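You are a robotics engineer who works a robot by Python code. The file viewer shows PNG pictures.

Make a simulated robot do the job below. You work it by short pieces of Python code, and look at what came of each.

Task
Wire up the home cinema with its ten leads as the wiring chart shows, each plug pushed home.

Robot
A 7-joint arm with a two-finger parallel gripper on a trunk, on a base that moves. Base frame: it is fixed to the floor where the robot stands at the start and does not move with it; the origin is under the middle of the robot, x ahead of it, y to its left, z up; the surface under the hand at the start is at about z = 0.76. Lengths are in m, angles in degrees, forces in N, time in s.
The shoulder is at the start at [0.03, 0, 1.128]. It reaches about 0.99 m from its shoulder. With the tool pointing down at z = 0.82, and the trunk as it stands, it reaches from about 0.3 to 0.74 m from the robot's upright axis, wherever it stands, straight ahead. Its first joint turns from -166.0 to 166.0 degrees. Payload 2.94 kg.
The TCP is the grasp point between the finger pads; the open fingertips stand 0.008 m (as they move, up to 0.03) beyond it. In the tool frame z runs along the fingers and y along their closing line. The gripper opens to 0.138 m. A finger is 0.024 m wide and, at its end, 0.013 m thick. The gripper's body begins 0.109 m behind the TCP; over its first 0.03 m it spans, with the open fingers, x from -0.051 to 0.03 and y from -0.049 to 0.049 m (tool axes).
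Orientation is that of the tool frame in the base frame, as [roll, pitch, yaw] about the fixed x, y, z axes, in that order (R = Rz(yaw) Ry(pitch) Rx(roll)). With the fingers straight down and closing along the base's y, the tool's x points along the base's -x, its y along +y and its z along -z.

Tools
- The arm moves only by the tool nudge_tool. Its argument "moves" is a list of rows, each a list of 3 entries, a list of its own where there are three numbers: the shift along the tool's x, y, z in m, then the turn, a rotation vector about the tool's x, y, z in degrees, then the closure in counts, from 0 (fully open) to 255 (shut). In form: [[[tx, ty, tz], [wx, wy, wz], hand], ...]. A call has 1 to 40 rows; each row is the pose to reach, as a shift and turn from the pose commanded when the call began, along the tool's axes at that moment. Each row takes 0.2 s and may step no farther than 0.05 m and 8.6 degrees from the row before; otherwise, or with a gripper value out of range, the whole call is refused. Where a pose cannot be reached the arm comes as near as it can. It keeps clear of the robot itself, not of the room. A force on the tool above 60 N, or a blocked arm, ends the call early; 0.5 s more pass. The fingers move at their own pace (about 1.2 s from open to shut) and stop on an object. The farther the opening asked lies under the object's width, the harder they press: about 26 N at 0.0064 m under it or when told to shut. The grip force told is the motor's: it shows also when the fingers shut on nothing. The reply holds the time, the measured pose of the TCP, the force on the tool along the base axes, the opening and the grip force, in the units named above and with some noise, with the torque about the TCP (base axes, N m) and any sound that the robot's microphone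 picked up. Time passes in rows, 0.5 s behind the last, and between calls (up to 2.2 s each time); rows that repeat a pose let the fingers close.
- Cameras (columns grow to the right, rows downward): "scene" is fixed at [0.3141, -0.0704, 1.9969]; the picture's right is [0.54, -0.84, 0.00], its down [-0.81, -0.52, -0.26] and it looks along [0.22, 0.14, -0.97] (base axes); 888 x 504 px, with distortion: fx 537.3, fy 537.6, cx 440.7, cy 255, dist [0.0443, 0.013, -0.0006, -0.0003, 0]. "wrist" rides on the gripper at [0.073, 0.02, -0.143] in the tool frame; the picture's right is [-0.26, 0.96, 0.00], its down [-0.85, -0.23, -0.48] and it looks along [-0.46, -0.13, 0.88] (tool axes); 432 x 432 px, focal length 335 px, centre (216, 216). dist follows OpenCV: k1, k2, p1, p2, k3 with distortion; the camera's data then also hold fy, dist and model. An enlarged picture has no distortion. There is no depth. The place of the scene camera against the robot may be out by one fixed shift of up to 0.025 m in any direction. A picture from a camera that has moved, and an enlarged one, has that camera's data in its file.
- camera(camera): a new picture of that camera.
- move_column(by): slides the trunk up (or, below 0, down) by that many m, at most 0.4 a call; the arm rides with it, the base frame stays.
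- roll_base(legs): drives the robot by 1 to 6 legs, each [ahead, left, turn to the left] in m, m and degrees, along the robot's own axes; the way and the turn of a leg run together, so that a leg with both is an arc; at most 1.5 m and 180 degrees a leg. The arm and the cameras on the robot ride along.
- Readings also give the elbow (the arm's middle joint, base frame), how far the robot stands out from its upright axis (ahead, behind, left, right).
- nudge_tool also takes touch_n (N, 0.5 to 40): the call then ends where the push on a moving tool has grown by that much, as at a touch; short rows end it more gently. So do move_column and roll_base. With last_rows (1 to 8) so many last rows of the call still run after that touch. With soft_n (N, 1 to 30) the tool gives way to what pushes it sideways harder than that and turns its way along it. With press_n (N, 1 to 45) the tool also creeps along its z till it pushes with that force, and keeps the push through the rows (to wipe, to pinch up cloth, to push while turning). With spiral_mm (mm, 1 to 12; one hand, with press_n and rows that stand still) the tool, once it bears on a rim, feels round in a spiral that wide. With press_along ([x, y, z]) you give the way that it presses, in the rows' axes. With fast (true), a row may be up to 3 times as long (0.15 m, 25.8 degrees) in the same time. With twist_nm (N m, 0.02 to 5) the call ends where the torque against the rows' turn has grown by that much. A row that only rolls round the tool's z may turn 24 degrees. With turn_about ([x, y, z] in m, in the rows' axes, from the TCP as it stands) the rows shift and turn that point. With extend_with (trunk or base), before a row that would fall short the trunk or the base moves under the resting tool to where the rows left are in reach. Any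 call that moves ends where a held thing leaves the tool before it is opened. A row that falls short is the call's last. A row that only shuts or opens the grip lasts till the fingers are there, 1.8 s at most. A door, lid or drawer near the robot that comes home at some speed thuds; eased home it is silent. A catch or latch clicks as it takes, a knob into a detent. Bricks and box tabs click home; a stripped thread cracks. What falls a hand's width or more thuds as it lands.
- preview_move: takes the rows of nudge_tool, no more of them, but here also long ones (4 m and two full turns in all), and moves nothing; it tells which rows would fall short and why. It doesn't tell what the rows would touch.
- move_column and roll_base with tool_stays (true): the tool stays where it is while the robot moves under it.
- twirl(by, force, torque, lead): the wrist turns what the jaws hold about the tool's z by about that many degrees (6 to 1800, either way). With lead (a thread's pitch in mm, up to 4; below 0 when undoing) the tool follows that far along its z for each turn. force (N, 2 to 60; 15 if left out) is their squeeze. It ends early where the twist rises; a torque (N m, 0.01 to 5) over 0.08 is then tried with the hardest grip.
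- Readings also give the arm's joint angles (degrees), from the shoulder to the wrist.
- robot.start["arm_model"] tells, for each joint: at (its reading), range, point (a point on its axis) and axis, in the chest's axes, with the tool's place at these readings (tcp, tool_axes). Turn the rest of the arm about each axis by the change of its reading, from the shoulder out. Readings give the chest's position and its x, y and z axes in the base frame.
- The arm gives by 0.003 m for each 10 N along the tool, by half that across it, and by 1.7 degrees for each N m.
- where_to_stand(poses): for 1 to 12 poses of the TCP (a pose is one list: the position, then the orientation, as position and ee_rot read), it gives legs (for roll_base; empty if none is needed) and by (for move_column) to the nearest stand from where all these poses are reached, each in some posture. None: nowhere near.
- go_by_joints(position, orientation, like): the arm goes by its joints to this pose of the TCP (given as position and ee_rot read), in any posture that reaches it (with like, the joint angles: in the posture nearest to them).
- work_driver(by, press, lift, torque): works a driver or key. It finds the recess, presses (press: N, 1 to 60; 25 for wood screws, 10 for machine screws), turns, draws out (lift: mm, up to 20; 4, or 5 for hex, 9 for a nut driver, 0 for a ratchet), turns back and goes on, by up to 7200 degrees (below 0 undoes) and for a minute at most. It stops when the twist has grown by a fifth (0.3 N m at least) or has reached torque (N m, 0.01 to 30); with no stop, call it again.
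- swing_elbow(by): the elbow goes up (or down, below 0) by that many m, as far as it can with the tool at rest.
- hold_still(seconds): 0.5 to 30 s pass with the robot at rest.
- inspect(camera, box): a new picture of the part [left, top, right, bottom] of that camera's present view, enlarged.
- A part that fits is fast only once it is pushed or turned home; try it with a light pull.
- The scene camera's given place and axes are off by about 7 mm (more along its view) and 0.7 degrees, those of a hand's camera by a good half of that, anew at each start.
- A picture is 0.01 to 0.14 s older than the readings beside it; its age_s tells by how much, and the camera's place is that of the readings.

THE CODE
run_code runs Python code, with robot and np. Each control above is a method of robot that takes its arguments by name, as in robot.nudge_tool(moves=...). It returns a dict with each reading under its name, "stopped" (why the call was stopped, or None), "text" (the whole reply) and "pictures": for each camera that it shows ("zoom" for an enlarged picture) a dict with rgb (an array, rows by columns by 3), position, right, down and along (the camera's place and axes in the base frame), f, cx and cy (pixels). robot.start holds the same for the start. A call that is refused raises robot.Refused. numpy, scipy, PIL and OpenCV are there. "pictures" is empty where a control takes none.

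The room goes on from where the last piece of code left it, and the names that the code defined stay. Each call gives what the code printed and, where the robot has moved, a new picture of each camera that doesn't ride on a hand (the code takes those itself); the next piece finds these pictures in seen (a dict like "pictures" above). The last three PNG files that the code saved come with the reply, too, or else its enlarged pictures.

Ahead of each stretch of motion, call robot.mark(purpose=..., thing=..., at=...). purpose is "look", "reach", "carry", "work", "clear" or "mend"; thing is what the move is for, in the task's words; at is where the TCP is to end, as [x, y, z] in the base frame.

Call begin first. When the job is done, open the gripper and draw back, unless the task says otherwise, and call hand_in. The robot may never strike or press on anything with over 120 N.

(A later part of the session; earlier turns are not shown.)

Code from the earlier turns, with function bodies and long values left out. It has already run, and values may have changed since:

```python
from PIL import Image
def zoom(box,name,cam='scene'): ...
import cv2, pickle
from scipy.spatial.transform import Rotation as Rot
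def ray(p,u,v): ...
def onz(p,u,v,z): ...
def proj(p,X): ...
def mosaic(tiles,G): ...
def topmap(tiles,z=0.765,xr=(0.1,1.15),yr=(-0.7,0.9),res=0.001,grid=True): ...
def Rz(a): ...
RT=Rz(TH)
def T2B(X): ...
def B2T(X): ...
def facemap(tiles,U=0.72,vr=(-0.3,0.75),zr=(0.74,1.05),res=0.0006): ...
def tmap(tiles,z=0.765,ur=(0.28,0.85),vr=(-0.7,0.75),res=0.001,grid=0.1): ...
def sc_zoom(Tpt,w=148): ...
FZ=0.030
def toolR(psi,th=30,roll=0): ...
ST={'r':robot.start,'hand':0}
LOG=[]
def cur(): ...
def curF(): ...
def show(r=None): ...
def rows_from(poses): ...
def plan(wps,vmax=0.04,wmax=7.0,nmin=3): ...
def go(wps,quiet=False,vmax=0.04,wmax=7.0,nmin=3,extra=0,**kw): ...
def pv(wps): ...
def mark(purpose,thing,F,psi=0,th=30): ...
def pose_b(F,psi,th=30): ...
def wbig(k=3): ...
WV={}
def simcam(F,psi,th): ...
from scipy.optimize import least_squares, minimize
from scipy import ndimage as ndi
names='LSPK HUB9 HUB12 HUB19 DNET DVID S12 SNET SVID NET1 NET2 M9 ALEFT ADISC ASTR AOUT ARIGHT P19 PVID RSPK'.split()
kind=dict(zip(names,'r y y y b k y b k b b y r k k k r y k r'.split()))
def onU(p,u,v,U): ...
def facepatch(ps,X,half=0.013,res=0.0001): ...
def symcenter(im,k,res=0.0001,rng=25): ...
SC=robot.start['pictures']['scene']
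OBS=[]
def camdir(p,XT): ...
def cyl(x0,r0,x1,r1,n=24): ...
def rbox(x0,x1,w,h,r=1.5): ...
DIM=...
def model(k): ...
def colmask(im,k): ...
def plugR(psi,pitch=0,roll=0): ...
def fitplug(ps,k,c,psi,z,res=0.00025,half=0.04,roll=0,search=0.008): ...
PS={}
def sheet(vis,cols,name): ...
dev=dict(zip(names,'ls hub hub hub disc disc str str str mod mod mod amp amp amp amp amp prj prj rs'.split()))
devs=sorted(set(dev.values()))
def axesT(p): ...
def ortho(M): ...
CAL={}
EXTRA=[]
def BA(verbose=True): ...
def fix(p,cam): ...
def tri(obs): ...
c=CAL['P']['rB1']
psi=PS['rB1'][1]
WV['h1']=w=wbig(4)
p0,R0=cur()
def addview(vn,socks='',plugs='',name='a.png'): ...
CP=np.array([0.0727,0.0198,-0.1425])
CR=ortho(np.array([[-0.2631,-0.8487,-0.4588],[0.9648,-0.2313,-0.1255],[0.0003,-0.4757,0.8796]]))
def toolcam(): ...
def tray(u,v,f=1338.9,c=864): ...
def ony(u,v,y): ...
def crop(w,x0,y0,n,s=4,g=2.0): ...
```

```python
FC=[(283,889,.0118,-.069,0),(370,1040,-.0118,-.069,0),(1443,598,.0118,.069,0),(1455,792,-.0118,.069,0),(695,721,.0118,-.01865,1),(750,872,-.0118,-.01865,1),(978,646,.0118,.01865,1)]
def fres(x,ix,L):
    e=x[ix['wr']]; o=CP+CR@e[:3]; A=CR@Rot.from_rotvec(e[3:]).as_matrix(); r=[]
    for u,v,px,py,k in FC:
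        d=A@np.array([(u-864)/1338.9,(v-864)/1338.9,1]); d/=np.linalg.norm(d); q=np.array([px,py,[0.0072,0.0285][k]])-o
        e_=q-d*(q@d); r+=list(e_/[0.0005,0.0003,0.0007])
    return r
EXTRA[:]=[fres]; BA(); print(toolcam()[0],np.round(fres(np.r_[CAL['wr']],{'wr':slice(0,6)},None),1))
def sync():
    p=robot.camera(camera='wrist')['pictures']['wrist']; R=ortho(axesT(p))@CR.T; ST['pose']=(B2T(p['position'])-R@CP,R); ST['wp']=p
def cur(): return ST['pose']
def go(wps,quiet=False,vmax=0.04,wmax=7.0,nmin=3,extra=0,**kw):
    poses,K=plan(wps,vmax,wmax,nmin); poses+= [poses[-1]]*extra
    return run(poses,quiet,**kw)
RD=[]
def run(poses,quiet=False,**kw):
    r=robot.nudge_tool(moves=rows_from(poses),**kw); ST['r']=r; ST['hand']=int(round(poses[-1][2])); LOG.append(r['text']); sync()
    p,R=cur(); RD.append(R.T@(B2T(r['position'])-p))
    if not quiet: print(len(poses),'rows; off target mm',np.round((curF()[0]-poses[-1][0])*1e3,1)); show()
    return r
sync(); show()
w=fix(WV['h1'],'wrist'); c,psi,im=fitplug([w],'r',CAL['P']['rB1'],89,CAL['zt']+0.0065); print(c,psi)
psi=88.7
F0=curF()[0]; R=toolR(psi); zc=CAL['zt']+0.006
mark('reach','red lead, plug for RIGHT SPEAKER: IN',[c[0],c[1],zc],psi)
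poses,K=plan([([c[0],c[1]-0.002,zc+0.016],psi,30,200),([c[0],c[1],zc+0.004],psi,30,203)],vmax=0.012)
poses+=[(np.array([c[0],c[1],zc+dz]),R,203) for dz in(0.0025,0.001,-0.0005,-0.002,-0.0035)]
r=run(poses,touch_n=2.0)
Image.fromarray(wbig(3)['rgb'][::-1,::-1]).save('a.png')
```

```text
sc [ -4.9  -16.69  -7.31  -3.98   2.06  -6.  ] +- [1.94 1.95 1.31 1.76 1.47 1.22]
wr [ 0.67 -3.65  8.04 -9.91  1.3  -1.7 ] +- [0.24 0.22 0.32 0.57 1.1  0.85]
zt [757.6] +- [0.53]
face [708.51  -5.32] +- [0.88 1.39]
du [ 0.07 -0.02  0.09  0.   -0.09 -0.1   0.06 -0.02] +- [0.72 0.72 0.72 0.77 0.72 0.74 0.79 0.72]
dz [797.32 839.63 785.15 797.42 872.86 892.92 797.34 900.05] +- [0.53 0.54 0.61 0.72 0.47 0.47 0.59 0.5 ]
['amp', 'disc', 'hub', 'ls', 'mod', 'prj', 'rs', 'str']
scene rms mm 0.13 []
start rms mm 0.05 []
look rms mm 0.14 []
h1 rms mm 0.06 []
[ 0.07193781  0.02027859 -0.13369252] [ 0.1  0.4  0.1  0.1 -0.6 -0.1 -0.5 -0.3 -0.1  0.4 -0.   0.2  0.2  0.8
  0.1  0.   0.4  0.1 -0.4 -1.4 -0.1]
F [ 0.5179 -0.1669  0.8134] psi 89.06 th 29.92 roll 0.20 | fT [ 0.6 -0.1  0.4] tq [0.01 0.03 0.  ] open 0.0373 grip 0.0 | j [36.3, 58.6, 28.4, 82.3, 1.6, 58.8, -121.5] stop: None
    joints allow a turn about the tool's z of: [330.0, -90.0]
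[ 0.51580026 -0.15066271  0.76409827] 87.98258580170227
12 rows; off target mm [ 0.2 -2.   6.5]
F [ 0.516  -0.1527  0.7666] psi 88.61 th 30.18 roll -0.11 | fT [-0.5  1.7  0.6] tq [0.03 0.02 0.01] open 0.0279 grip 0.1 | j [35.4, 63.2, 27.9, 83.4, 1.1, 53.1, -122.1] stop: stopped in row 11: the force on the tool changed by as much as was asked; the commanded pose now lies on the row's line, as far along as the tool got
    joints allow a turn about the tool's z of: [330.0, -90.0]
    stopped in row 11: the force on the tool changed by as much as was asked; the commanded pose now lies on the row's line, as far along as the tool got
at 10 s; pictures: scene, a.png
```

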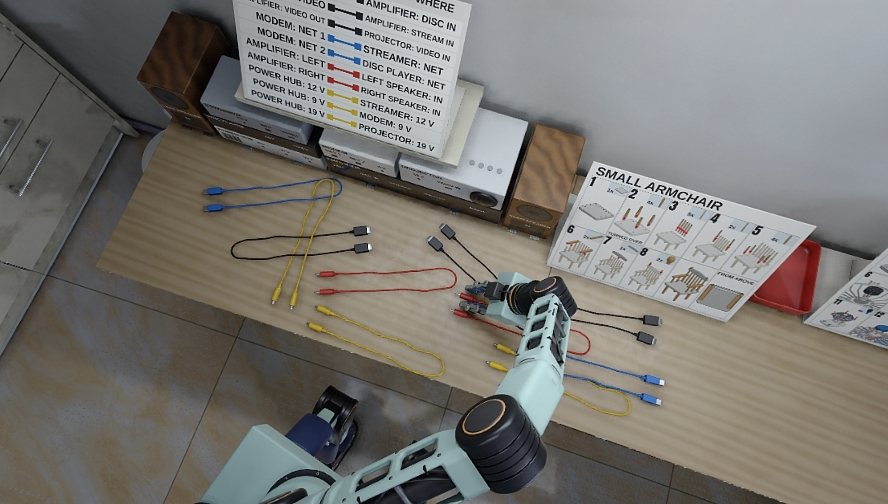

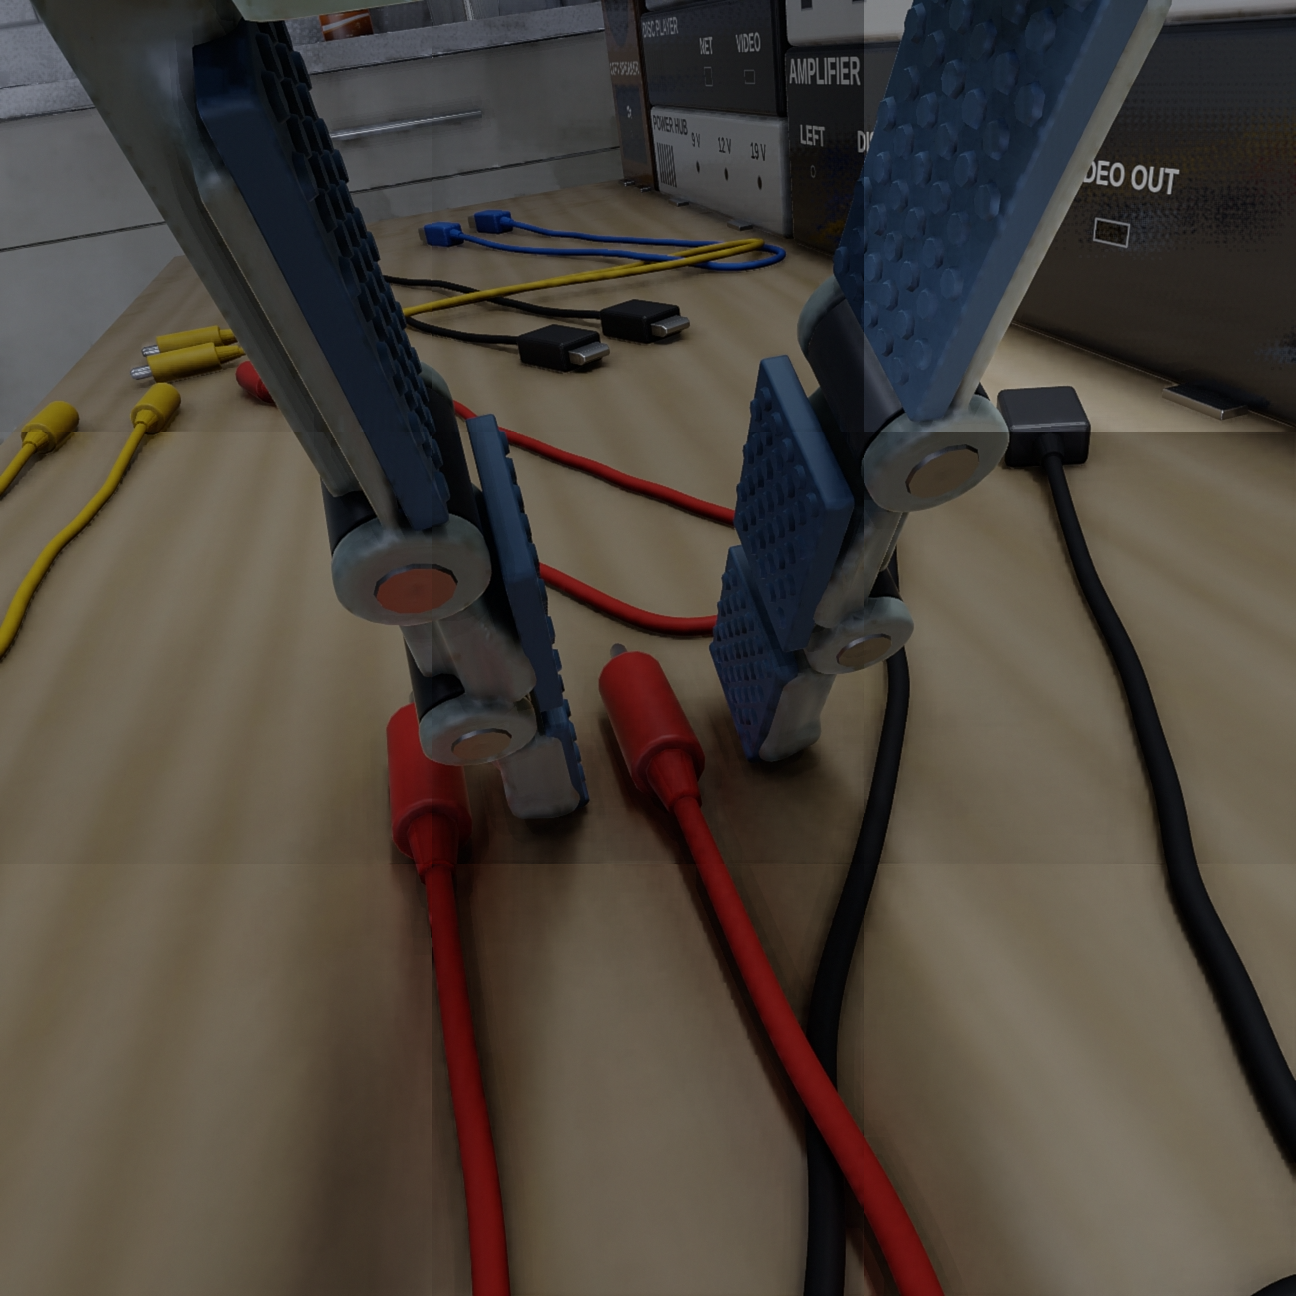

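```python
print(ST['r']['text']); print(np.round(np.array(RD)*1e3,1))
WV['g1']=w=wbig(4); print(w['position'],ST['wp']['position'],w['age_s'])
addview('g1','HUB9 HUB12 HUB19 DNET DVID ALEFT AOUT','rB1')
```

```text
clock: 9.6
position: [0.5407, -0.0346, 0.7912]
ee_rot: [-179.9, 30.1, -76.9]
force: [-0.9, 1.5, 0.6]
torque: [0.02, 0.03, 0.01]
opening: 0.0279
grip_force: 0.1
joint angles: [35.4, 63.2, 27.9, 83.4, 1.1, 53.1, -122.1]
elbow: [0.3122, -0.1788, 1.2617]
joints allow a turn about the tool's z of: [330.0, -90.0]
trunk travel left (down, up): [-0.349, 0.105]
robot x, y, heading: [0.0002, 0.0014, 0.2]
stands out: [0.622, 0.283, 0.283, 0.283]
chest position: [0.0, -0.0005, 1.1303]
chest axes: [[1.0, 0.0, 0.0], [0.0, 1.0, 0.0], [0.0, 0.0, 1.0]]
stopped in row 11: the force on the tool changed by as much as was asked; the commanded pose now lies on the row's line, as far along as the tool got
[[0.8 0.4 1. ]]
[ 0.5519 -0.1698  0.8791] [ 0.5519 -0.1698  0.8791] 0.096
HUB9 [0.  1.9 1. ] 0.96; HUB12 [0.  1.6 1.3] 0.99; HUB19 [0.  1.2 1.4] 1.0; DNET [0.  1.7 1.4] 0.97; DVID [0.  1.3 1.5] 0.93; ALEFT [0.  1.  1.4] 0.94; AOUT [0.  0.1 1.7] 0.94; rB1 [0.  1.6 0. ] 87.6;
at 10 s; pictures: a.png
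```

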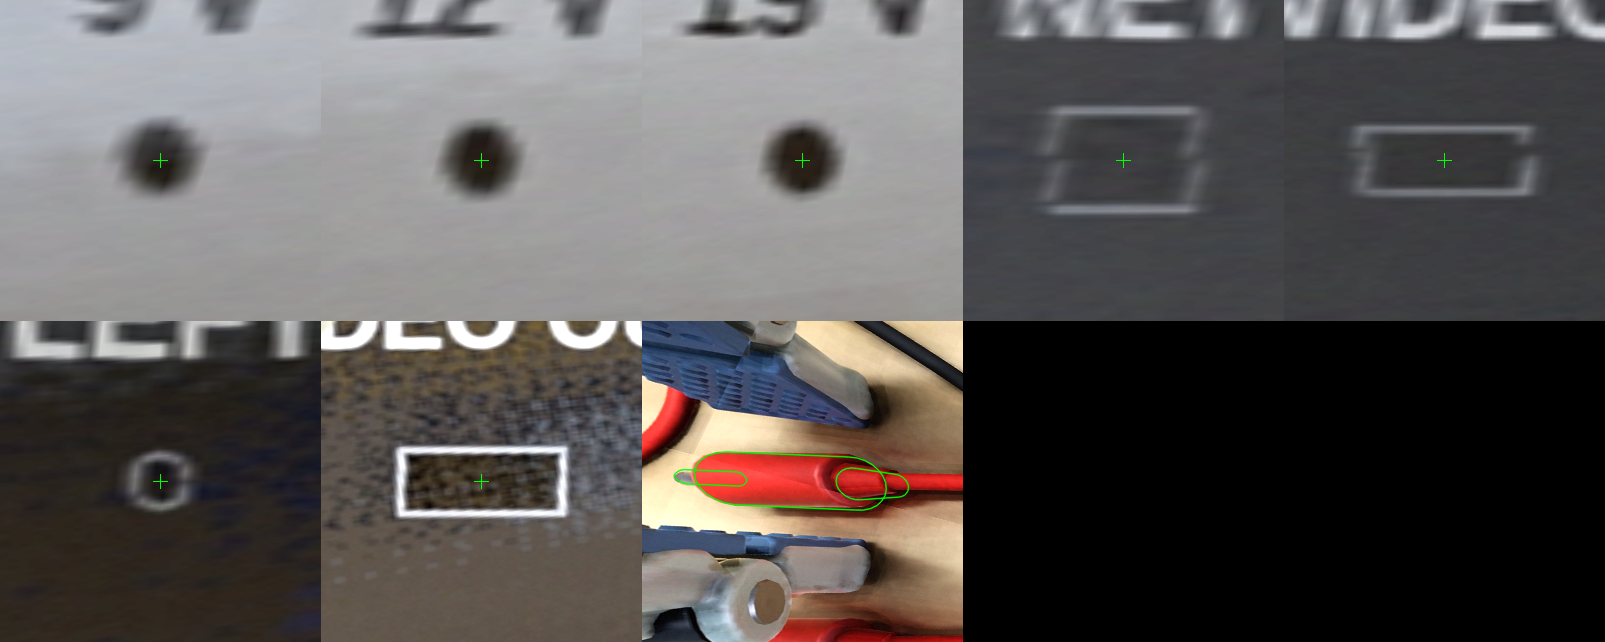

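```python
import inspect as _i
VS=(0.0008,0.0015)
src_fix=None
def BA(verbose=True):
    plugs=sorted({o[1] for o in OBS if o[1] not in names})
    ix={}; x0=[]
    def add(k,v): ix[k]=slice(len(x0),len(x0)+len(v)); x0.extend(v)
    add('sc',list(CAL['sc'])); add('wr',list(CAL['wr'])); add('zt',[CAL['zt']]); add('face',list(CAL['face'])); add('du',[0]*len(devs)); add('dz',[[CAL['S'][n][2] for n in names if dev[n]==d][0] for d in devs])
    for n in names: add(n,[CAL['S'][n][1]])
    for n in plugs: add(n,list(CAL['P'][n][:2]))
    wv=[v for v in WV if any(o[0]==v for o in OBS)]
    for v in wv: add('v'+v,[0]*6)
    base={v:(B2T(WV[v]['position']),ortho(axesT(WV[v]))) for v in wv}; sc0=(B2T(SC['position']),ortho(axesT(SC)))
    sgk=np.array([(0.0001,0.00015) if o[1] in names else (0.0003,0.0003) for o in OBS])*np.array([4 if(o[0]!='scene' and o[1].startswith('kB')) else 1 for o in OBS])[:,None]
    D=np.array([o[2] for o in OBS]); vi=np.array([(['scene']+wv).index(o[0]) for o in OBS]); li=np.array([(names+plugs).index(o[1]) for o in OBS])
    def L(x,n):
        if n in names:
            V=x[ix[n]][0]; f=x[ix['face']]; i=devs.index(dev[n]); return np.array([f[0]+f[1]*V+x[ix['du']][i],V,x[ix['dz']][i]])
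        return np.r_[x[ix[n]],x[ix['zt']][0]+DIM[n[0]]['h']/2000]
    def res(x,full=True):
        e=x[ix['sc']]; O=[sc0[0]+e[:3]]; A=[sc0[1]@Rot.from_rotvec(e[3:]).as_matrix()]; e=x[ix['wr']]
        for v in wv:
            g=x[ix['v'+v]]; O.append(base[v][0]+base[v][1]@e[:3]+g[:3]); A.append(base[v][1]@Rot.from_rotvec(e[3:]+g[3:]).as_matrix())
        O=np.array(O); A=np.array(A); LL=np.array([L(x,n) for n in names+plugs])
        q=np.einsum('nji,nj->ni',A[vi],LL[li]-O[vi]); dist=np.linalg.norm(q,axis=1); E=q-D*dist[:,None]
        if not full: return E
        r=[(E/np.hypot(sgk[:,0],dist*sgk[:,1])[:,None]).ravel(),x[ix['sc']]/([0.02]*3+[0.012]*3),x[ix['wr']]/([0.005]*3+[0.008]*3),x[ix['du']]/0.0005]
        r+=[x[ix['v'+v]]/([VS[0]]*3+[VS[1]]*3) for v in wv]+[np.atleast_1d(f(x,ix,L)) for f in EXTRA]
        return np.concatenate(r)
    s=least_squares(res,np.array(x0,float),x_scale=0.001,loss='soft_l1',f_scale=2); x=s.x
    sd=np.sqrt(np.diag(np.linalg.pinv(s.jac.T@s.jac)))
    CAL.update(sc=x[ix['sc']],wr=x[ix['wr']],zt=x[ix['zt']][0],face=x[ix['face']],S={n:L(x,n) for n in names},P={n:L(x,n) for n in plugs},V={v:x[ix['v'+v]] for v in wv})
    if verbose:
        for k in['sc','wr','zt','face','dz']: print(k,np.round(x[ix[k]]*1e3,2),'+-',np.round(sd[ix[k]]*1e3,2))
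        e=np.linalg.norm(res(x,False),axis=1)*1e3
        for v in ['scene']+wv: print(v,'rms mm %.2f'%np.sqrt(np.mean([a*a for a,o in zip(e,OBS) if o[0]==v])),[(o[1],round(a,1)) for a,o in zip(e,OBS) if o[0]==v and a>0.7],np.round(x[ix['v'+v]]*1e3,1) if v!='scene' else '')
BA()
def meas():
    p=robot.camera(camera='wrist')['pictures']['wrist']; R1=ortho(axesT(p))@CR.T; r=ST['r']
    R2=RT.T@Rot.from_euler('xyz',r['ee_rot'],degrees=True).as_matrix(); R=ortho(R1+R2)
    p1=B2T(p['position'])-R@CP; p2=B2T(r['position']); RD.append(R.T@(p2-p1)); return (p1+p2)/2,R
def run(poses,quiet=False,**kw):
    p0,R0=cur(); r=robot.nudge_tool(moves=rows_from(poses),**kw); ST['r']=r; ST['hand']=int(round(poses[-1][2])); LOG.append(r['text'])
    pm,Rm=meas(); ST['meas']=(pm,Rm); Rc=poses[-1][1]; pc=np.asarray(poses[-1][0])-Rc[:,2]*FZ
    f=B2T(r['force']); fz=f@Rm[:,2]; defl=(Rm[:,2]*fz*0.0003+(f-Rm[:,2]*fz)*0.00015) if np.linalg.norm(f)>2.5 else 0
    free=r['stopped'] is None and not any(k in kw for k in('press_n','soft_n'))
    var=ST.get('var',1e-6)+(0.0001+0.002*np.linalg.norm(pc-p0))**2 if free else 1e-3
    if free and np.linalg.norm(pm-defl-pc)>0.004: var=1e-3
    g=var/(var+0.0006**2); ST['var']=var*(1-g); dR=Rot.from_matrix(Rc.T@Rm).as_rotvec()
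    ST['pose']=(pc+g*(pm-defl-pc),Rc@Rot.from_rotvec(dR*(1 if var>1e-4 else (0.3 if np.linalg.norm(f)<2.5 else 0))).as_matrix())
    if not quiet: print(len(poses),'rows; measured - target mm',np.round((pm+Rm[:,2]*FZ-poses[-1][0])*1e3,1)); show()
    return r
ST['pose']=meas(); ST['var']=0.0006**2; show(); print(CAL['P']['rB1'])
c=CAL['P']['rB1']; F=curF()[0]; G=np.array([c[0],c[1],F[2]-0.0008]); R=toolR(88.3)
r=run([(G,R,203),(G,R,255),(G,R,255),(G,R,255)])
WV['g2']=w=wbig(4); Image.fromarray(crop(w,600,500,600,2)[::-1,::-1]).save('a.png')
```

```text
sc [ -3.13 -14.3   -9.88  -5.76   4.22  -5.62] +- [2.38 2.91 2.55 2.26 2.2  2.3 ]
wr [  0.8   -3.7    8.19 -10.12   0.47  -1.41] +- [0.38 0.26 0.38 0.99 1.96 1.72]
zt [758.71] +- [0.96]
face [707.61  -5.27] +- [1.1  2.46]
dz [798.4  840.54 786.3  798.46 873.6  893.62 798.49 900.68] +- [0.91 0.85 0.97 1.01 0.78 0.76 0.96 0.76]
scene rms mm 0.11 [] 
start rms mm 0.03 [] [ 0.3  0.   0.1 -0.4  0.2 -0.2]
look rms mm 0.14 [] [-0.1  0.4  0.2  0.8 -0.1 -0.9]
h1 rms mm 0.06 [] [-0.3 -0.5  0.6 -0.1  0.   0.1]
g1 rms mm 0.08 [] [ 0.1  0.1 -1.  -0.5  0.3  0.9]
F [ 0.5157 -0.1528  0.7659] psi 88.63 th 30.14 roll -0.10 | fT [-0.5  1.7  0.6] tq [0.03 0.02 0.01] open 0.0279 grip 0.1 | j [35.4, 63.2, 27.9, 83.4, 1.1, 53.1, -122.1] stop: stopped in row 11: the force on the tool changed by as much as was asked; the commanded pose now lies on the row's line, as far along as the tool got
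    joints allow a turn about the tool's z of: [330.0, -90.0]
    stopped in row 11: the force on the tool changed by as much as was asked; the commanded pose now lies on the row's line, as far along as the tool got
[ 0.51556277 -0.1511898   0.76521169]
4 rows; measured - target mm [0.5 0.7 0.2]
F [ 0.5158 -0.1509  0.7651] psi 88.24 th 30.07 roll -0.05 | fT [-0.8  0.4  0. ] tq [ 0.04 -0.01  0.  ] open 0.0127 grip 26.3 | j [35.5, 63.0, 28.0, 84.0, 1.3, 52.4, -121.7] stop: None
    mean force: [0.1, -0.01, 0.02]
    joints allow a turn about the tool's z of: [330.0, -90.0]
at 11 s; pictures: scene, a.png
```

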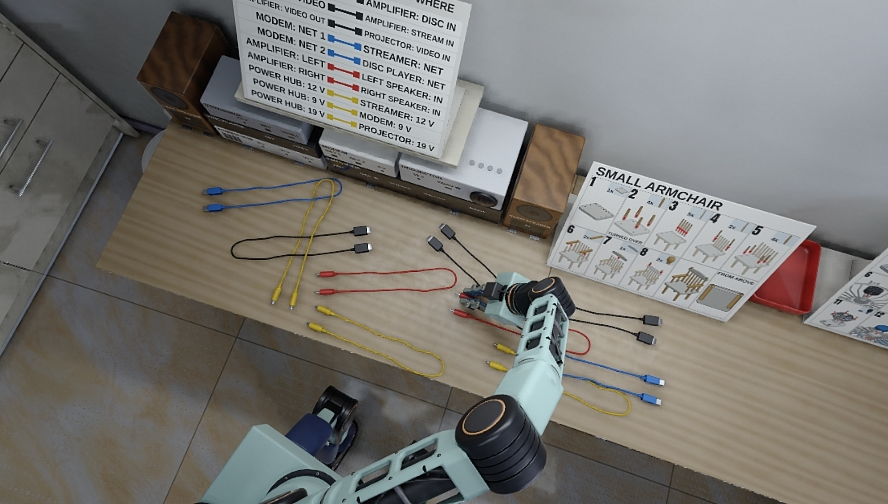

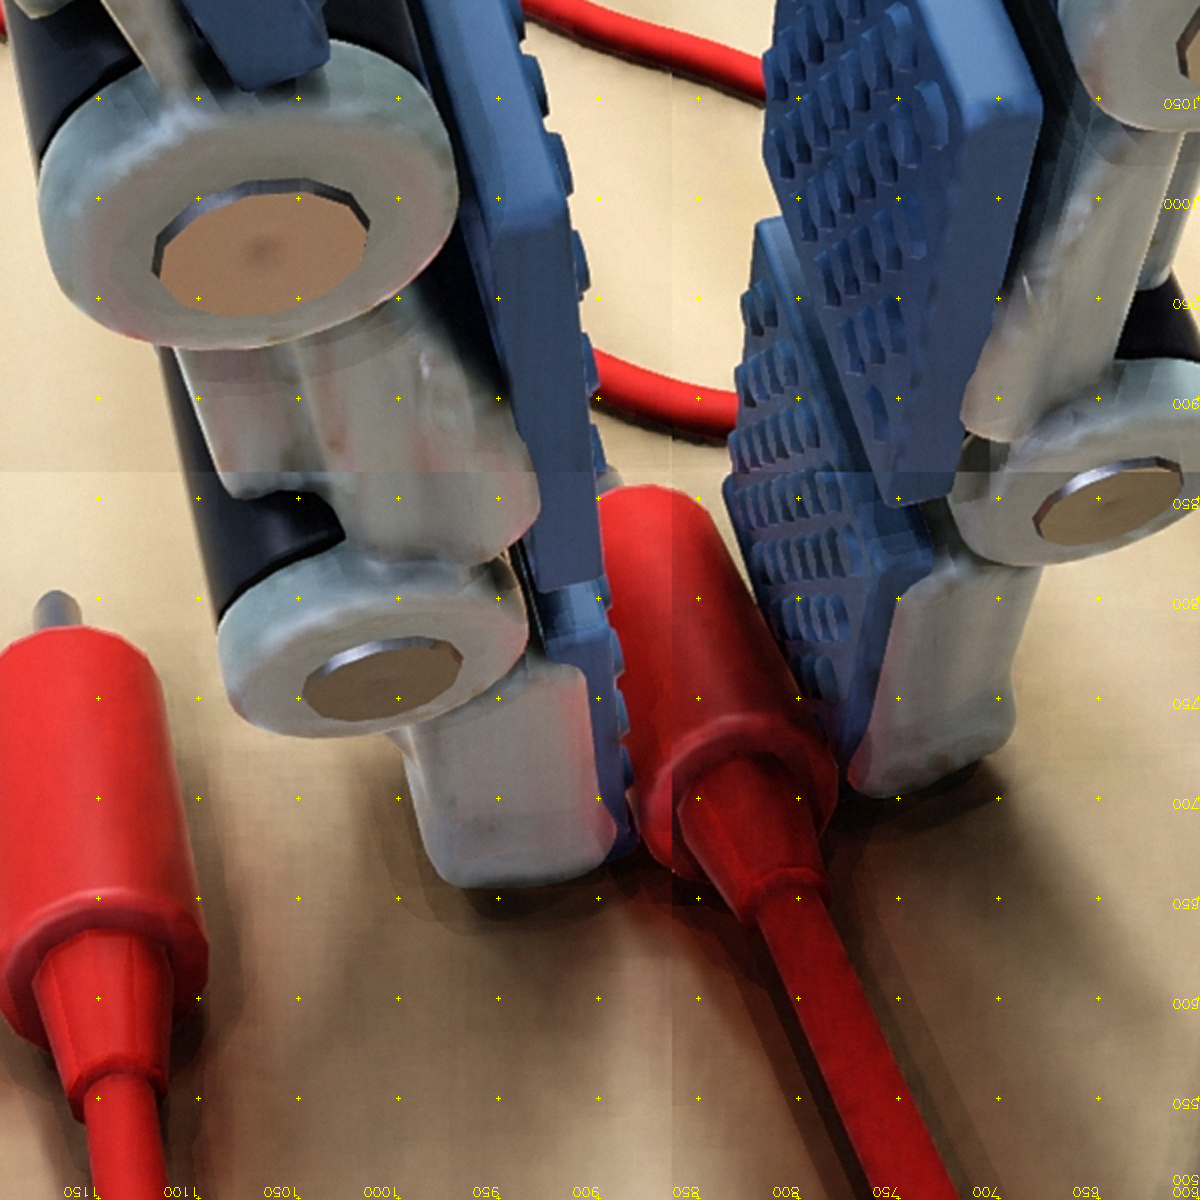

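```python
def facepsi(): return float(np.degrees(np.arctan(-CAL['face'][1])))
def tipoff(k): return (DIM[k]['L']/2+DIM[k]['pin'])*1e-3
S=CAL['S']['RSPK']; pre=S-[tipoff('r')+0.013,0,0]
mark('carry','red lead, plug for RIGHT SPEAKER: IN',pre)
F=curF()[0]; ST['psi']=88
go([(F+[0.004,0,0.025],84,30,255),([0.60,-0.20,0.815],35,30,255),(pre,facepsi(),30,255)])
WV['p1']=w=wbig(4); Image.fromarray(np.clip(w['rgb'][::-1,::-1]*1.5,0,255).astype(np.uint8)).save('a.png')
Image.fromarray(sc_zoom(S+[-0.02,0.015,0])['rgb']).save('b.png')
```

```text
15 rows; measured - target mm [-1.3  0.8 -1.7]
F [ 0.6662 -0.2326  0.7976] psi 0.29 th 30.01 roll -0.01 | fT [-0.1 -0.9 -1.5] tq [-0.01  0.04 -0.03] open 0.0127 grip 26.1 | j [17.9, 52.4, 10.3, 92.7, 33.1, 10.2, -59.6] stop: None
    joints allow a turn about the tool's z of: [260.0, -200.0]
at 14 s; pictures: scene, a.png, b.png
```

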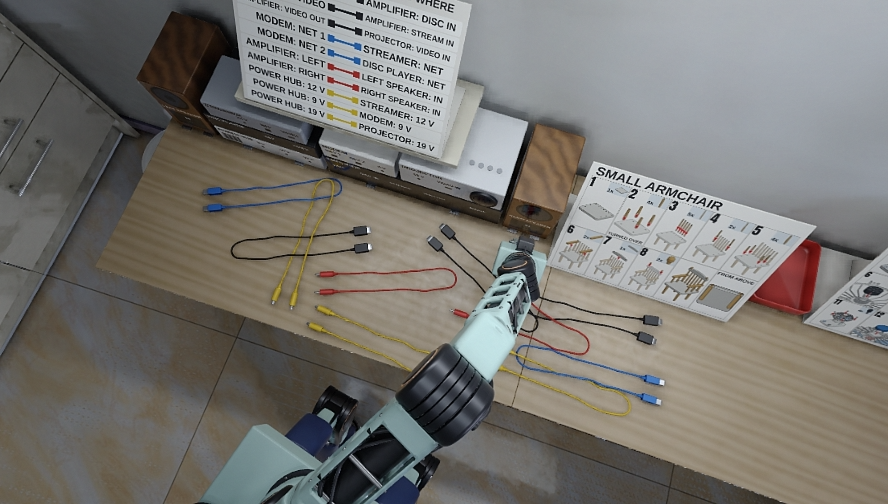

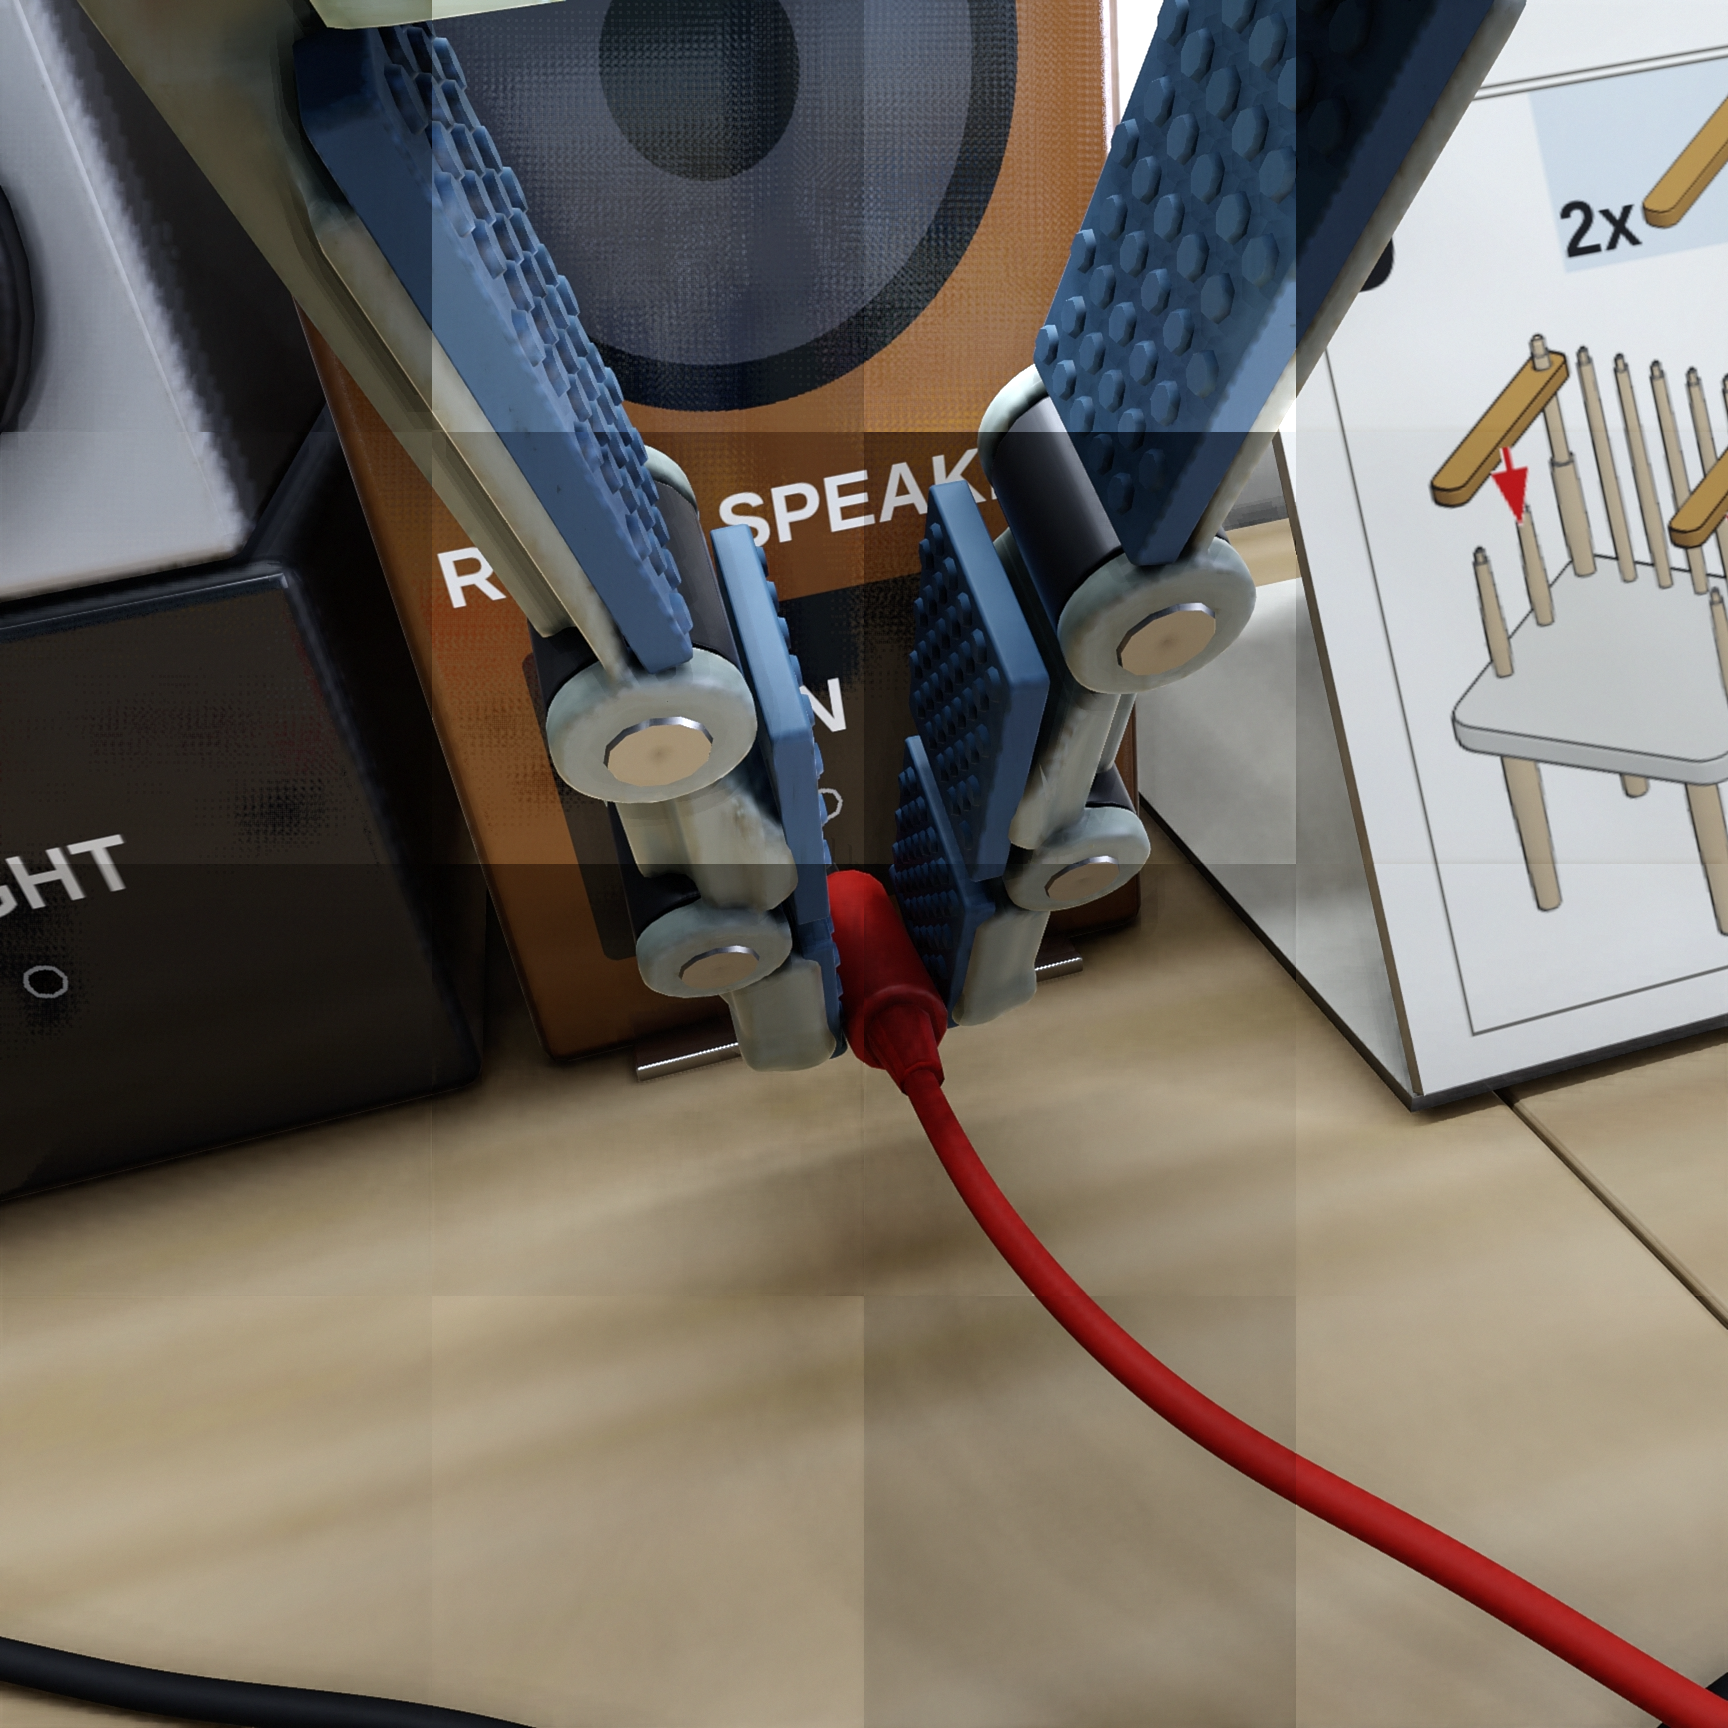

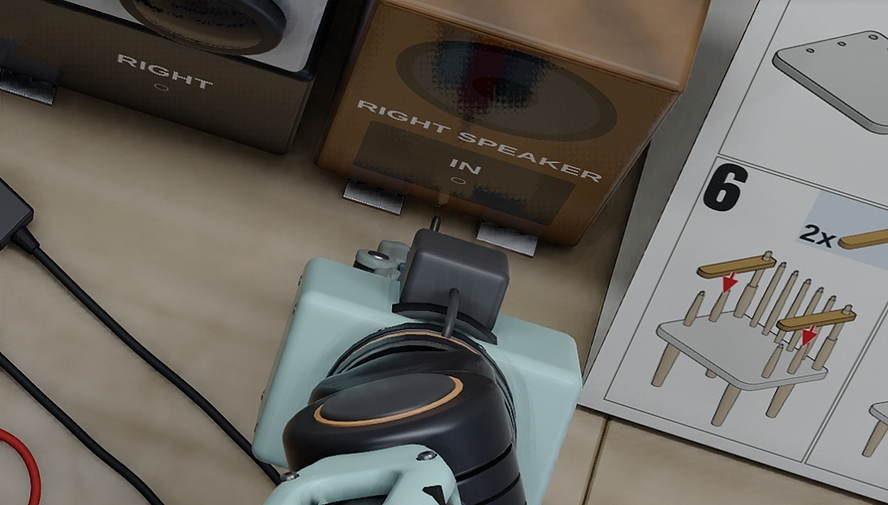

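```python
def setpose(w,pose=None):
    """wrist picture with the camera pose from the tracked tool pose and the calibration"""
    p,R=pose or cur(); o,A=toolcam(); q=dict(w); C=R@A
    q['position']=T2B(p+R@o); q['right'],q['down'],q['along']=T2B(C[:,0]),T2B(C[:,1]),T2B(C[:,2]); return q
def wzoom(box=(168,150,264,246)):
    return robot.inspect(camera='wrist',box=list(box))['pictures']['zoom']
def wcentre():
    """6x picture round the fingertips, 2 x 2 tiles, brightness matched"""
    x0,y0=146,136; out=np.zeros((864,864,3),np.uint8)
    ref=robot.inspect(camera='wrist',box=[x0,y0,x0+144,y0+144])['pictures']['zoom']['rgb'].astype(float)
    for i in range(2):
        for j in range(2):
            p=robot.inspect(camera='wrist',box=[x0+72*j,y0+72*i,x0+72*j+72,y0+72*i+72])['pictures']['zoom']
            g=ref[216*i:216*i+216,216*j:216*j+216].mean((0,1))/p['rgb'].mean((0,1))
            out[432*i:432*i+432,432*j:432*j+432]=np.clip(p['rgb']*g,0,255)
            if i==j==0: P=dict(p)
    P['rgb']=out; return P
DARK={'ls','rs','amp','disc'}
def socktemplate(n,res=0.0001):
    k=kind[n]; N=241; c=N//2; S=4; T=np.zeros((N*S,N*S),np.uint8); C=c*S+S//2; sc=S*1e-3/res
    if dev[n] in DARK:
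        if k=='r': cv2.circle(T,(C,C),int(2.75*sc),255,int(0.6*sc))
        else:
            w,h={'k':(16.3,6.5),'b':(14.0,10.1)}[k]; cv2.rectangle(T,(int(C-w/2*sc),int(C-h/2*sc)),(int(C+w/2*sc),int(C+h/2*sc)),255,int(0.6*sc))
    else:
        T[:]=255
        if k=='y': cv2.circle(T,(C,C),int(3.45*sc),0,-1)
        else:
            w,h={'k':(15.7,5.9),'b':(13.4,9.5)}[k]; cv2.rectangle(T,(int(C-w/2*sc),int(C-h/2*sc)),(int(C+w/2*sc),int(C+h/2*sc)),0,-1)
    T=cv2.GaussianBlur(cv2.resize(T,(N,N),interpolation=cv2.INTER_AREA).astype(np.float32),(0,0),1.5)
    hw,hh={'r':(42,42),'y':(50,50),'k':(97,48),'b':(85,65)}[k]
    return T[c-hh:c+hh+1,c-hw:c+hw+1]
def padmask(im):
    f=cv2.GaussianBlur(im.astype(np.float32),(0,0),2)+3; return ((f[...,2]-f[...,0])/f.sum(2)>0.13)
def findsock(w,n,rng=40,occl=None):
    X=CAL['S'][n]; T=socktemplate(n); hh,hw=T.shape[0]//2,T.shape[1]//2; N=160
    im=facepatch([w],X,half=0.01601); g=im.astype(np.float32).mean(2)
    bad=ndi.binary_opening(padmask(im),iterations=3)|(im.sum(2)==0)
    if occl is not None:
        for i in range(bad.shape[0]):
            j=np.nonzero(bad[i,:N+25])[0]
            if len(j): bad[i,:j.max()]=True
        o=B2T(w['position']); m=np.zeros(bad.shape,np.uint8)
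        for P in occl:
            Q=o+(P-o)*((X[0]-o[0])/(P[:,0]-o[0]))[:,None]
            cv2.fillConvexPoly(m,cv2.convexHull(np.c_[N-(Q[:,1]-X[1])/1e-4,N-(Q[:,2]-X[2])/1e-4].astype(np.int32)),1)
        bad|=m>0
    bad=ndi.binary_dilation(bad,iterations=5); V=(~bad).astype(np.float32)
    sl=(slice(N-hh-rng,N+hh+rng+1),slice(N-hw-rng,N+hw+rng+1)); g_=(g-g[~bad].mean() if (~bad).any() else g)[sl]; V_=V[sl]; T=T-T.mean(); one=np.ones_like(T)
    cc=lambda a,b: cv2.matchTemplate(a.astype(np.float32),b.astype(np.float32),cv2.TM_CCORR).astype(float)
    n_=cc(V_,one)+1e-3; sg=cc(g_*V_,one); st=cc(V_,T); num=cc(g_*V_,T)-sg*st/n_
    vt=cc(V_,T*T)-st*st/n_; den=np.sqrt(np.maximum(cc(g_*g_*V_,one)-sg*sg/n_,1)*np.maximum(vt,1)); Sx=num/den*np.minimum(vt/(T*T).sum()/0.35,1)
    i,j=np.unravel_index(Sx.argmax(),Sx.shape); sc=Sx[i,j]; fr=n_[i,j]/T.size; di,dj=i-rng,j-rng
    vis=np.clip(im*(140/max(np.percentile(im,90),25)),0,255).astype(np.uint8); vis[bad]=vis[bad]//2
    cv2.drawMarker(vis,(N+dj,N+di),(0,255,0),0,14,1); cv2.rectangle(vis,(N+dj-hw+15,N+di-hh+15),(N+dj+hw-15,N+di+hh-15),(0,255,0),1); cv2.putText(vis,n,(3,16),0,0.6,(255,255,0),1)
    return X+[0,-dj*1e-4,-di*1e-4],sc,fr,vis
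R30=toolR(0,30)   # plug frame -> tool frame is R30.T
def plug_in_tool(q,k):
    """q: forward, left, up (mm) of the body's centre from F; yaw, pitch (nose up), roll in degrees"""
    Rp=R30.T@plugR(q[3],q[4],q[5]); c=np.array([0,0,FZ])+R30.T@np.array(q[:3])*1e-3; return c,Rp
def plug_world(q,k,pose=None):
    p,R=pose or cur(); c,Rp=plug_in_tool(q,k); return p+R@c,R@Rp
def overlay(w,q,k,g=None,edges=True):
    w=setpose(w); c,Rp=plug_world(q,k); im=np.clip(w['rgb']*(g or 130/max(np.percentile(w['rgb'],85),20)),0,255).astype(np.uint8).copy()
    for P in model(k):
        uv=proj(w,T2B(P@Rp.T+c)); cv2.polylines(im,[cv2.convexHull(np.round(uv*16).astype(np.int32))],True,(0,255,0),1,cv2.LINE_AA,4)
    d=DIM[k]; L=d['L']/2
    if k in'ry': rings=[cyl(-L,6.5,-L,6.5)[:24],cyl(-L-10,2.8,-L-10,2.8)[:24]]
    else: rings=[np.array([[-L,-d['w']/2,-d['h']/2],[-L,-d['w']/2,d['h']/2],[-L,d['w']/2,d['h']/2],[-L,d['w']/2,-d['h']/2]])*1e-3]
    for P in rings: cv2.polylines(im,[np.round(proj(w,T2B(P@Rp.T+c))*16).astype(np.int32)],True,(0,255,255),1,cv2.LINE_AA,4)
    return im[::-1,::-1]
wc=wcentre(); q=[0,0,0,0,0,0]
c,Rp=plug_world(q,'r'); occ=[P@Rp.T+c for P in model('r')]
a=findsock(setpose(wc),'RSPK',occl=occ); b=findsock(setpose(WV['p1']),'ARIGHT')
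print(np.round((a[0]-CAL['S']['RSPK'])*1e3,2),a[1:3],np.round((b[0]-CAL['S']['ARIGHT'])*1e3,2),b[1:3])
sheet([a[3],b[3]],2,'b.png'); Image.fromarray(cv2.resize(overlay(wc,q,'r')[200:800,200:700],None,fx=2,fy=2,interpolation=cv2.INTER_CUBIC)).save('a.png')
def scene_overlay(n,q,k,S=None):
    S=CAL['S'][n] if S is None else S
    p=fix(sc_zoom(S+[-0.015,0.015,0]),'scene'); c,Rp=plug_world(q,k)
    a=np.arange(-300,301)*1e-4; G=np.zeros((601,601,3)); G[...,0]=S[0]-0.015-a[:,None]; G[...,1]=S[1]-a[None]; G[...,2]=S[2]
    im=mosaic([p],T2B(G)); im=np.clip(im*(150/max(np.percentile(im,80),20)),0,255).astype(np.uint8).copy(); o=B2T(p['position'])
    for P in model(k):
        X=P@Rp.T+c; X=o+(X-o)*((S[2]-o[2])/(X[:,2]-o[2]))[:,None]
        cv2.polylines(im,[cv2.convexHull(np.round(np.c_[300-(X[:,1]-S[1])/1e-4,300-(X[:,0]-S[0]+0.015)/1e-4]*16).astype(np.int32))],True,(0,255,0),1,cv2.LINE_AA,4)
    cv2.drawMarker(im,(300,150),(255,0,255),0,14,1); return im
Image.fromarray(scene_overlay('RSPK',q,'r')).save('c.png')
```

```text
[ 0.  -2.2  1.3] (np.float64(0.9281936549062076), np.float64(0.45702435986159173)) [ 0.  -3.1  1.7] (np.float64(0.8783803340783396), np.float64(0.867958615916955))
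at 14 s; pictures: b.png, a.png, c.png
```

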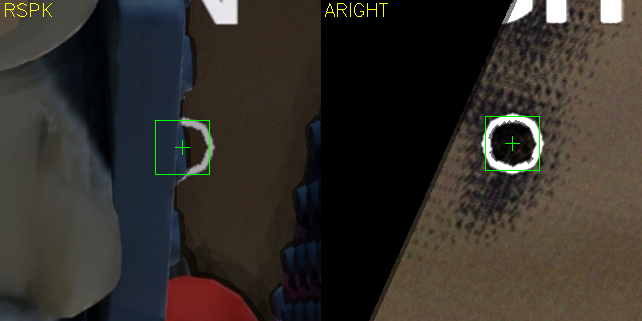

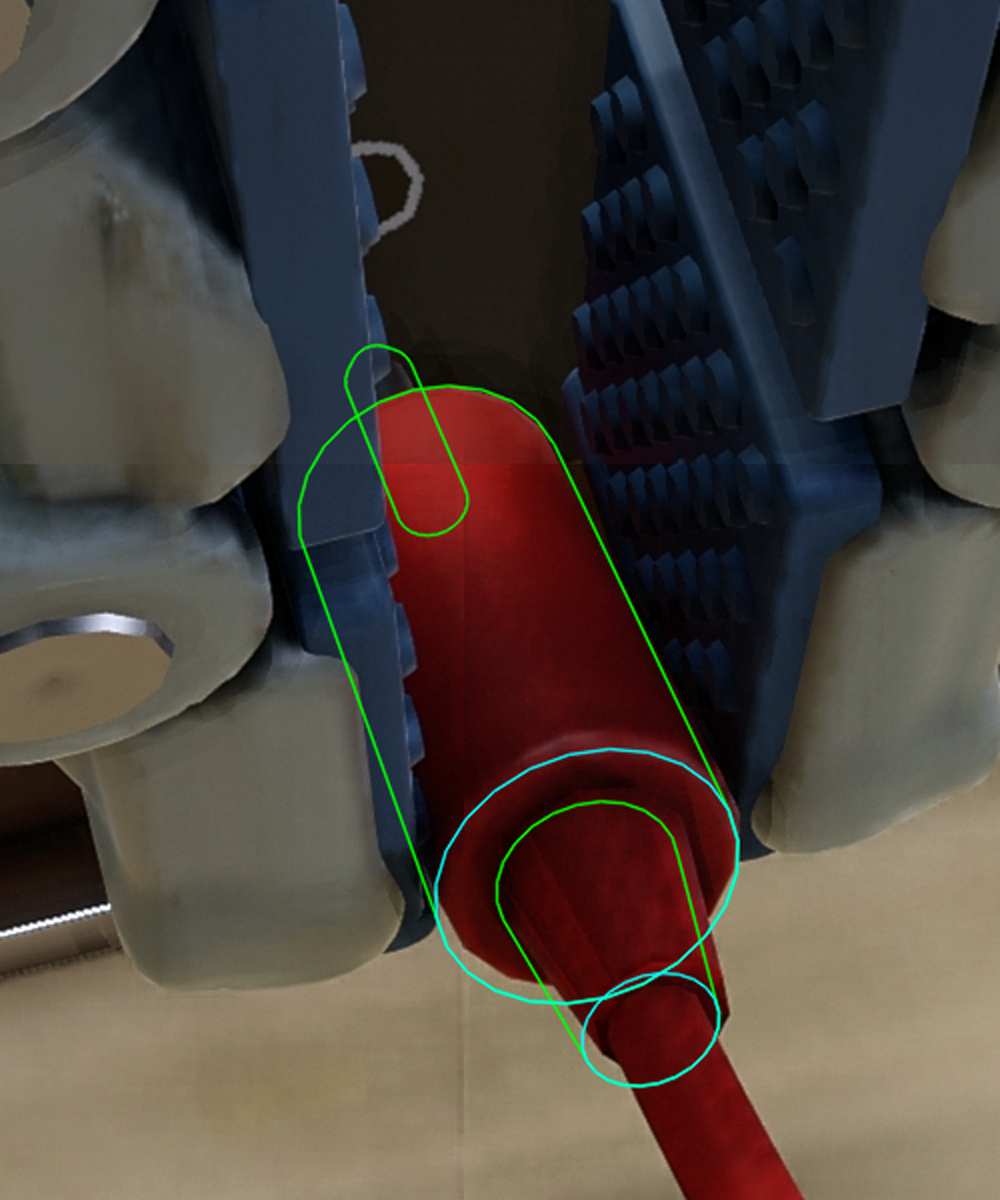

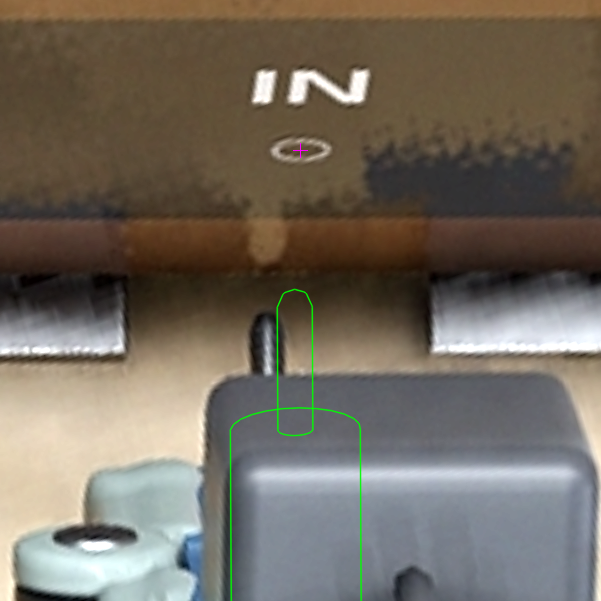

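```python
def storeview(vn,w,found):
    """keep a wrist view (nominal camera at the tracked tool pose) with its socket sightings"""
    p,R=cur(); C=R@CR; WV[vn]=dict(position=T2B(p+R@CP),right=T2B(C[:,0]),down=T2B(C[:,1]),along=T2B(C[:,2]),f=w['f'],cx=w['cx'],cy=w['cy'],rgb=w['rgb'])
    ws=setpose(w)
    for n,X in found: OBS.append((vn,n,camdir(ws,X)))
storeview('p1',WV['p1'],[('RSPK',a[0]),('ARIGHT',b[0])]); BA()
def model(k):
    d=DIM[k]; L=d['L']/2
    if k in'ry':
        body=np.vstack([cyl(-L,5.5,L,5.5),cyl(-L+0.3,6.2,L-0.3,6.2),cyl(-L+1,6.5,L-1,6.5)]); rel=cyl(-L,4.4,-L-10,2.8)
    else: body=rbox(-L,L,d['w'],d['h']); rel=cyl(-L,4.4,-L-10,3.0)
    pin={'r':np.vstack([cyl(L,1.75,L+12.25,1.75),cyl(L+13.5,1.2,L+14,0.1)]),'y':np.vstack([cyl(L,2.75,L+7.25,2.75),cyl(L+9.2,1.9,L+10,0.1)]),'k':rbox(L,L+d['pin'],14,4.5,0.8),'b':rbox(L,L+d['pin'],11.7,8,0.6)}[k]
    return body,rel,pin
def viewfix(vn):
    w=fix(WV[vn],'wrist'); g=CAL['V'][vn]; A=axesT(w)@Rot.from_rotvec(g[3:]).as_matrix(); w['position']=w['position']+T2B(g[:3]); w['right'],w['down'],w['along']=T2B(A[:,0]),T2B(A[:,1]),T2B(A[:,2]); return w
vis=[]
for vn,n in[('g1','rB1'),('h1','rB1'),('h1','rB2')]:
    w=viewfix(vn); X,psi,_=fitplug([w],'r',CAL['P'][n],89,CAL['P'][n][2],res=0.00015); print(X,psi)
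    uv0=proj(w,T2B(X)).astype(int); s=3; im=cv2.resize(w['rgb'][uv0[1]-140:uv0[1]+140,uv0[0]-90:uv0[0]+90],None,fx=s,fy=s,interpolation=cv2.INTER_CUBIC); im=np.clip(im*2.2,0,255).astype(np.uint8)
    for P in model('r'):
        uv=(proj(w,T2B(P@plugR(psi).T+X))-uv0+[90,140]+0.5)*s-0.5; cv2.polylines(im,[cv2.convexHull(np.round(uv*16).astype(np.int32))],True,(0,255,0),1,cv2.LINE_AA,4)
    vis.append(im[::-1,::-1])
sheet(vis,3,'a.png')
```

```text
sc [ -2.73 -14.08 -10.59  -5.92   5.2   -3.95] +- [2.32 2.89 2.25 2.21 2.14 2.07]
wr [  1.06  -3.79   7.94 -10.51  -0.97  -1.  ] +- [0.35 0.26 0.37 0.97 1.78 1.57]
zt [759.28] +- [0.78]
face [707.83  -3.59] +- [0.96 2.25]
dz [799.02 841.11 786.96 799.14 874.12 894.07 798.92 901.18] +- [0.73 0.69 0.78 0.84 0.64 0.63 0.76 0.64]
scene rms mm 0.12 [] 
start rms mm 0.04 [] [ 0.4 -0.1  0.  -0.5  0.2  0.6]
look rms mm 0.15 [] [ 0.1  0.3  0.2  0.6 -0.5 -1. ]
h1 rms mm 0.07 [] [-0.1 -0.9  0.9 -0.1 -0.2  0.4]
g1 rms mm 0.07 [] [ 0.3 -0.3 -0.7 -0.5 -0.   0.9]
p1 rms mm 0.03 [] [-0.8  1.1 -0.4  0.6  0.7 -1. ]
[ 0.51579294 -0.1520104   0.7657818 ] 87.90927833542594
[ 0.51580476 -0.15175653  0.7657818 ] 88.24536240228511
[ 0.47576439 -0.15094332  0.7657818 ] 89.8086203657389
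at 14 s; pictures: a.png
```

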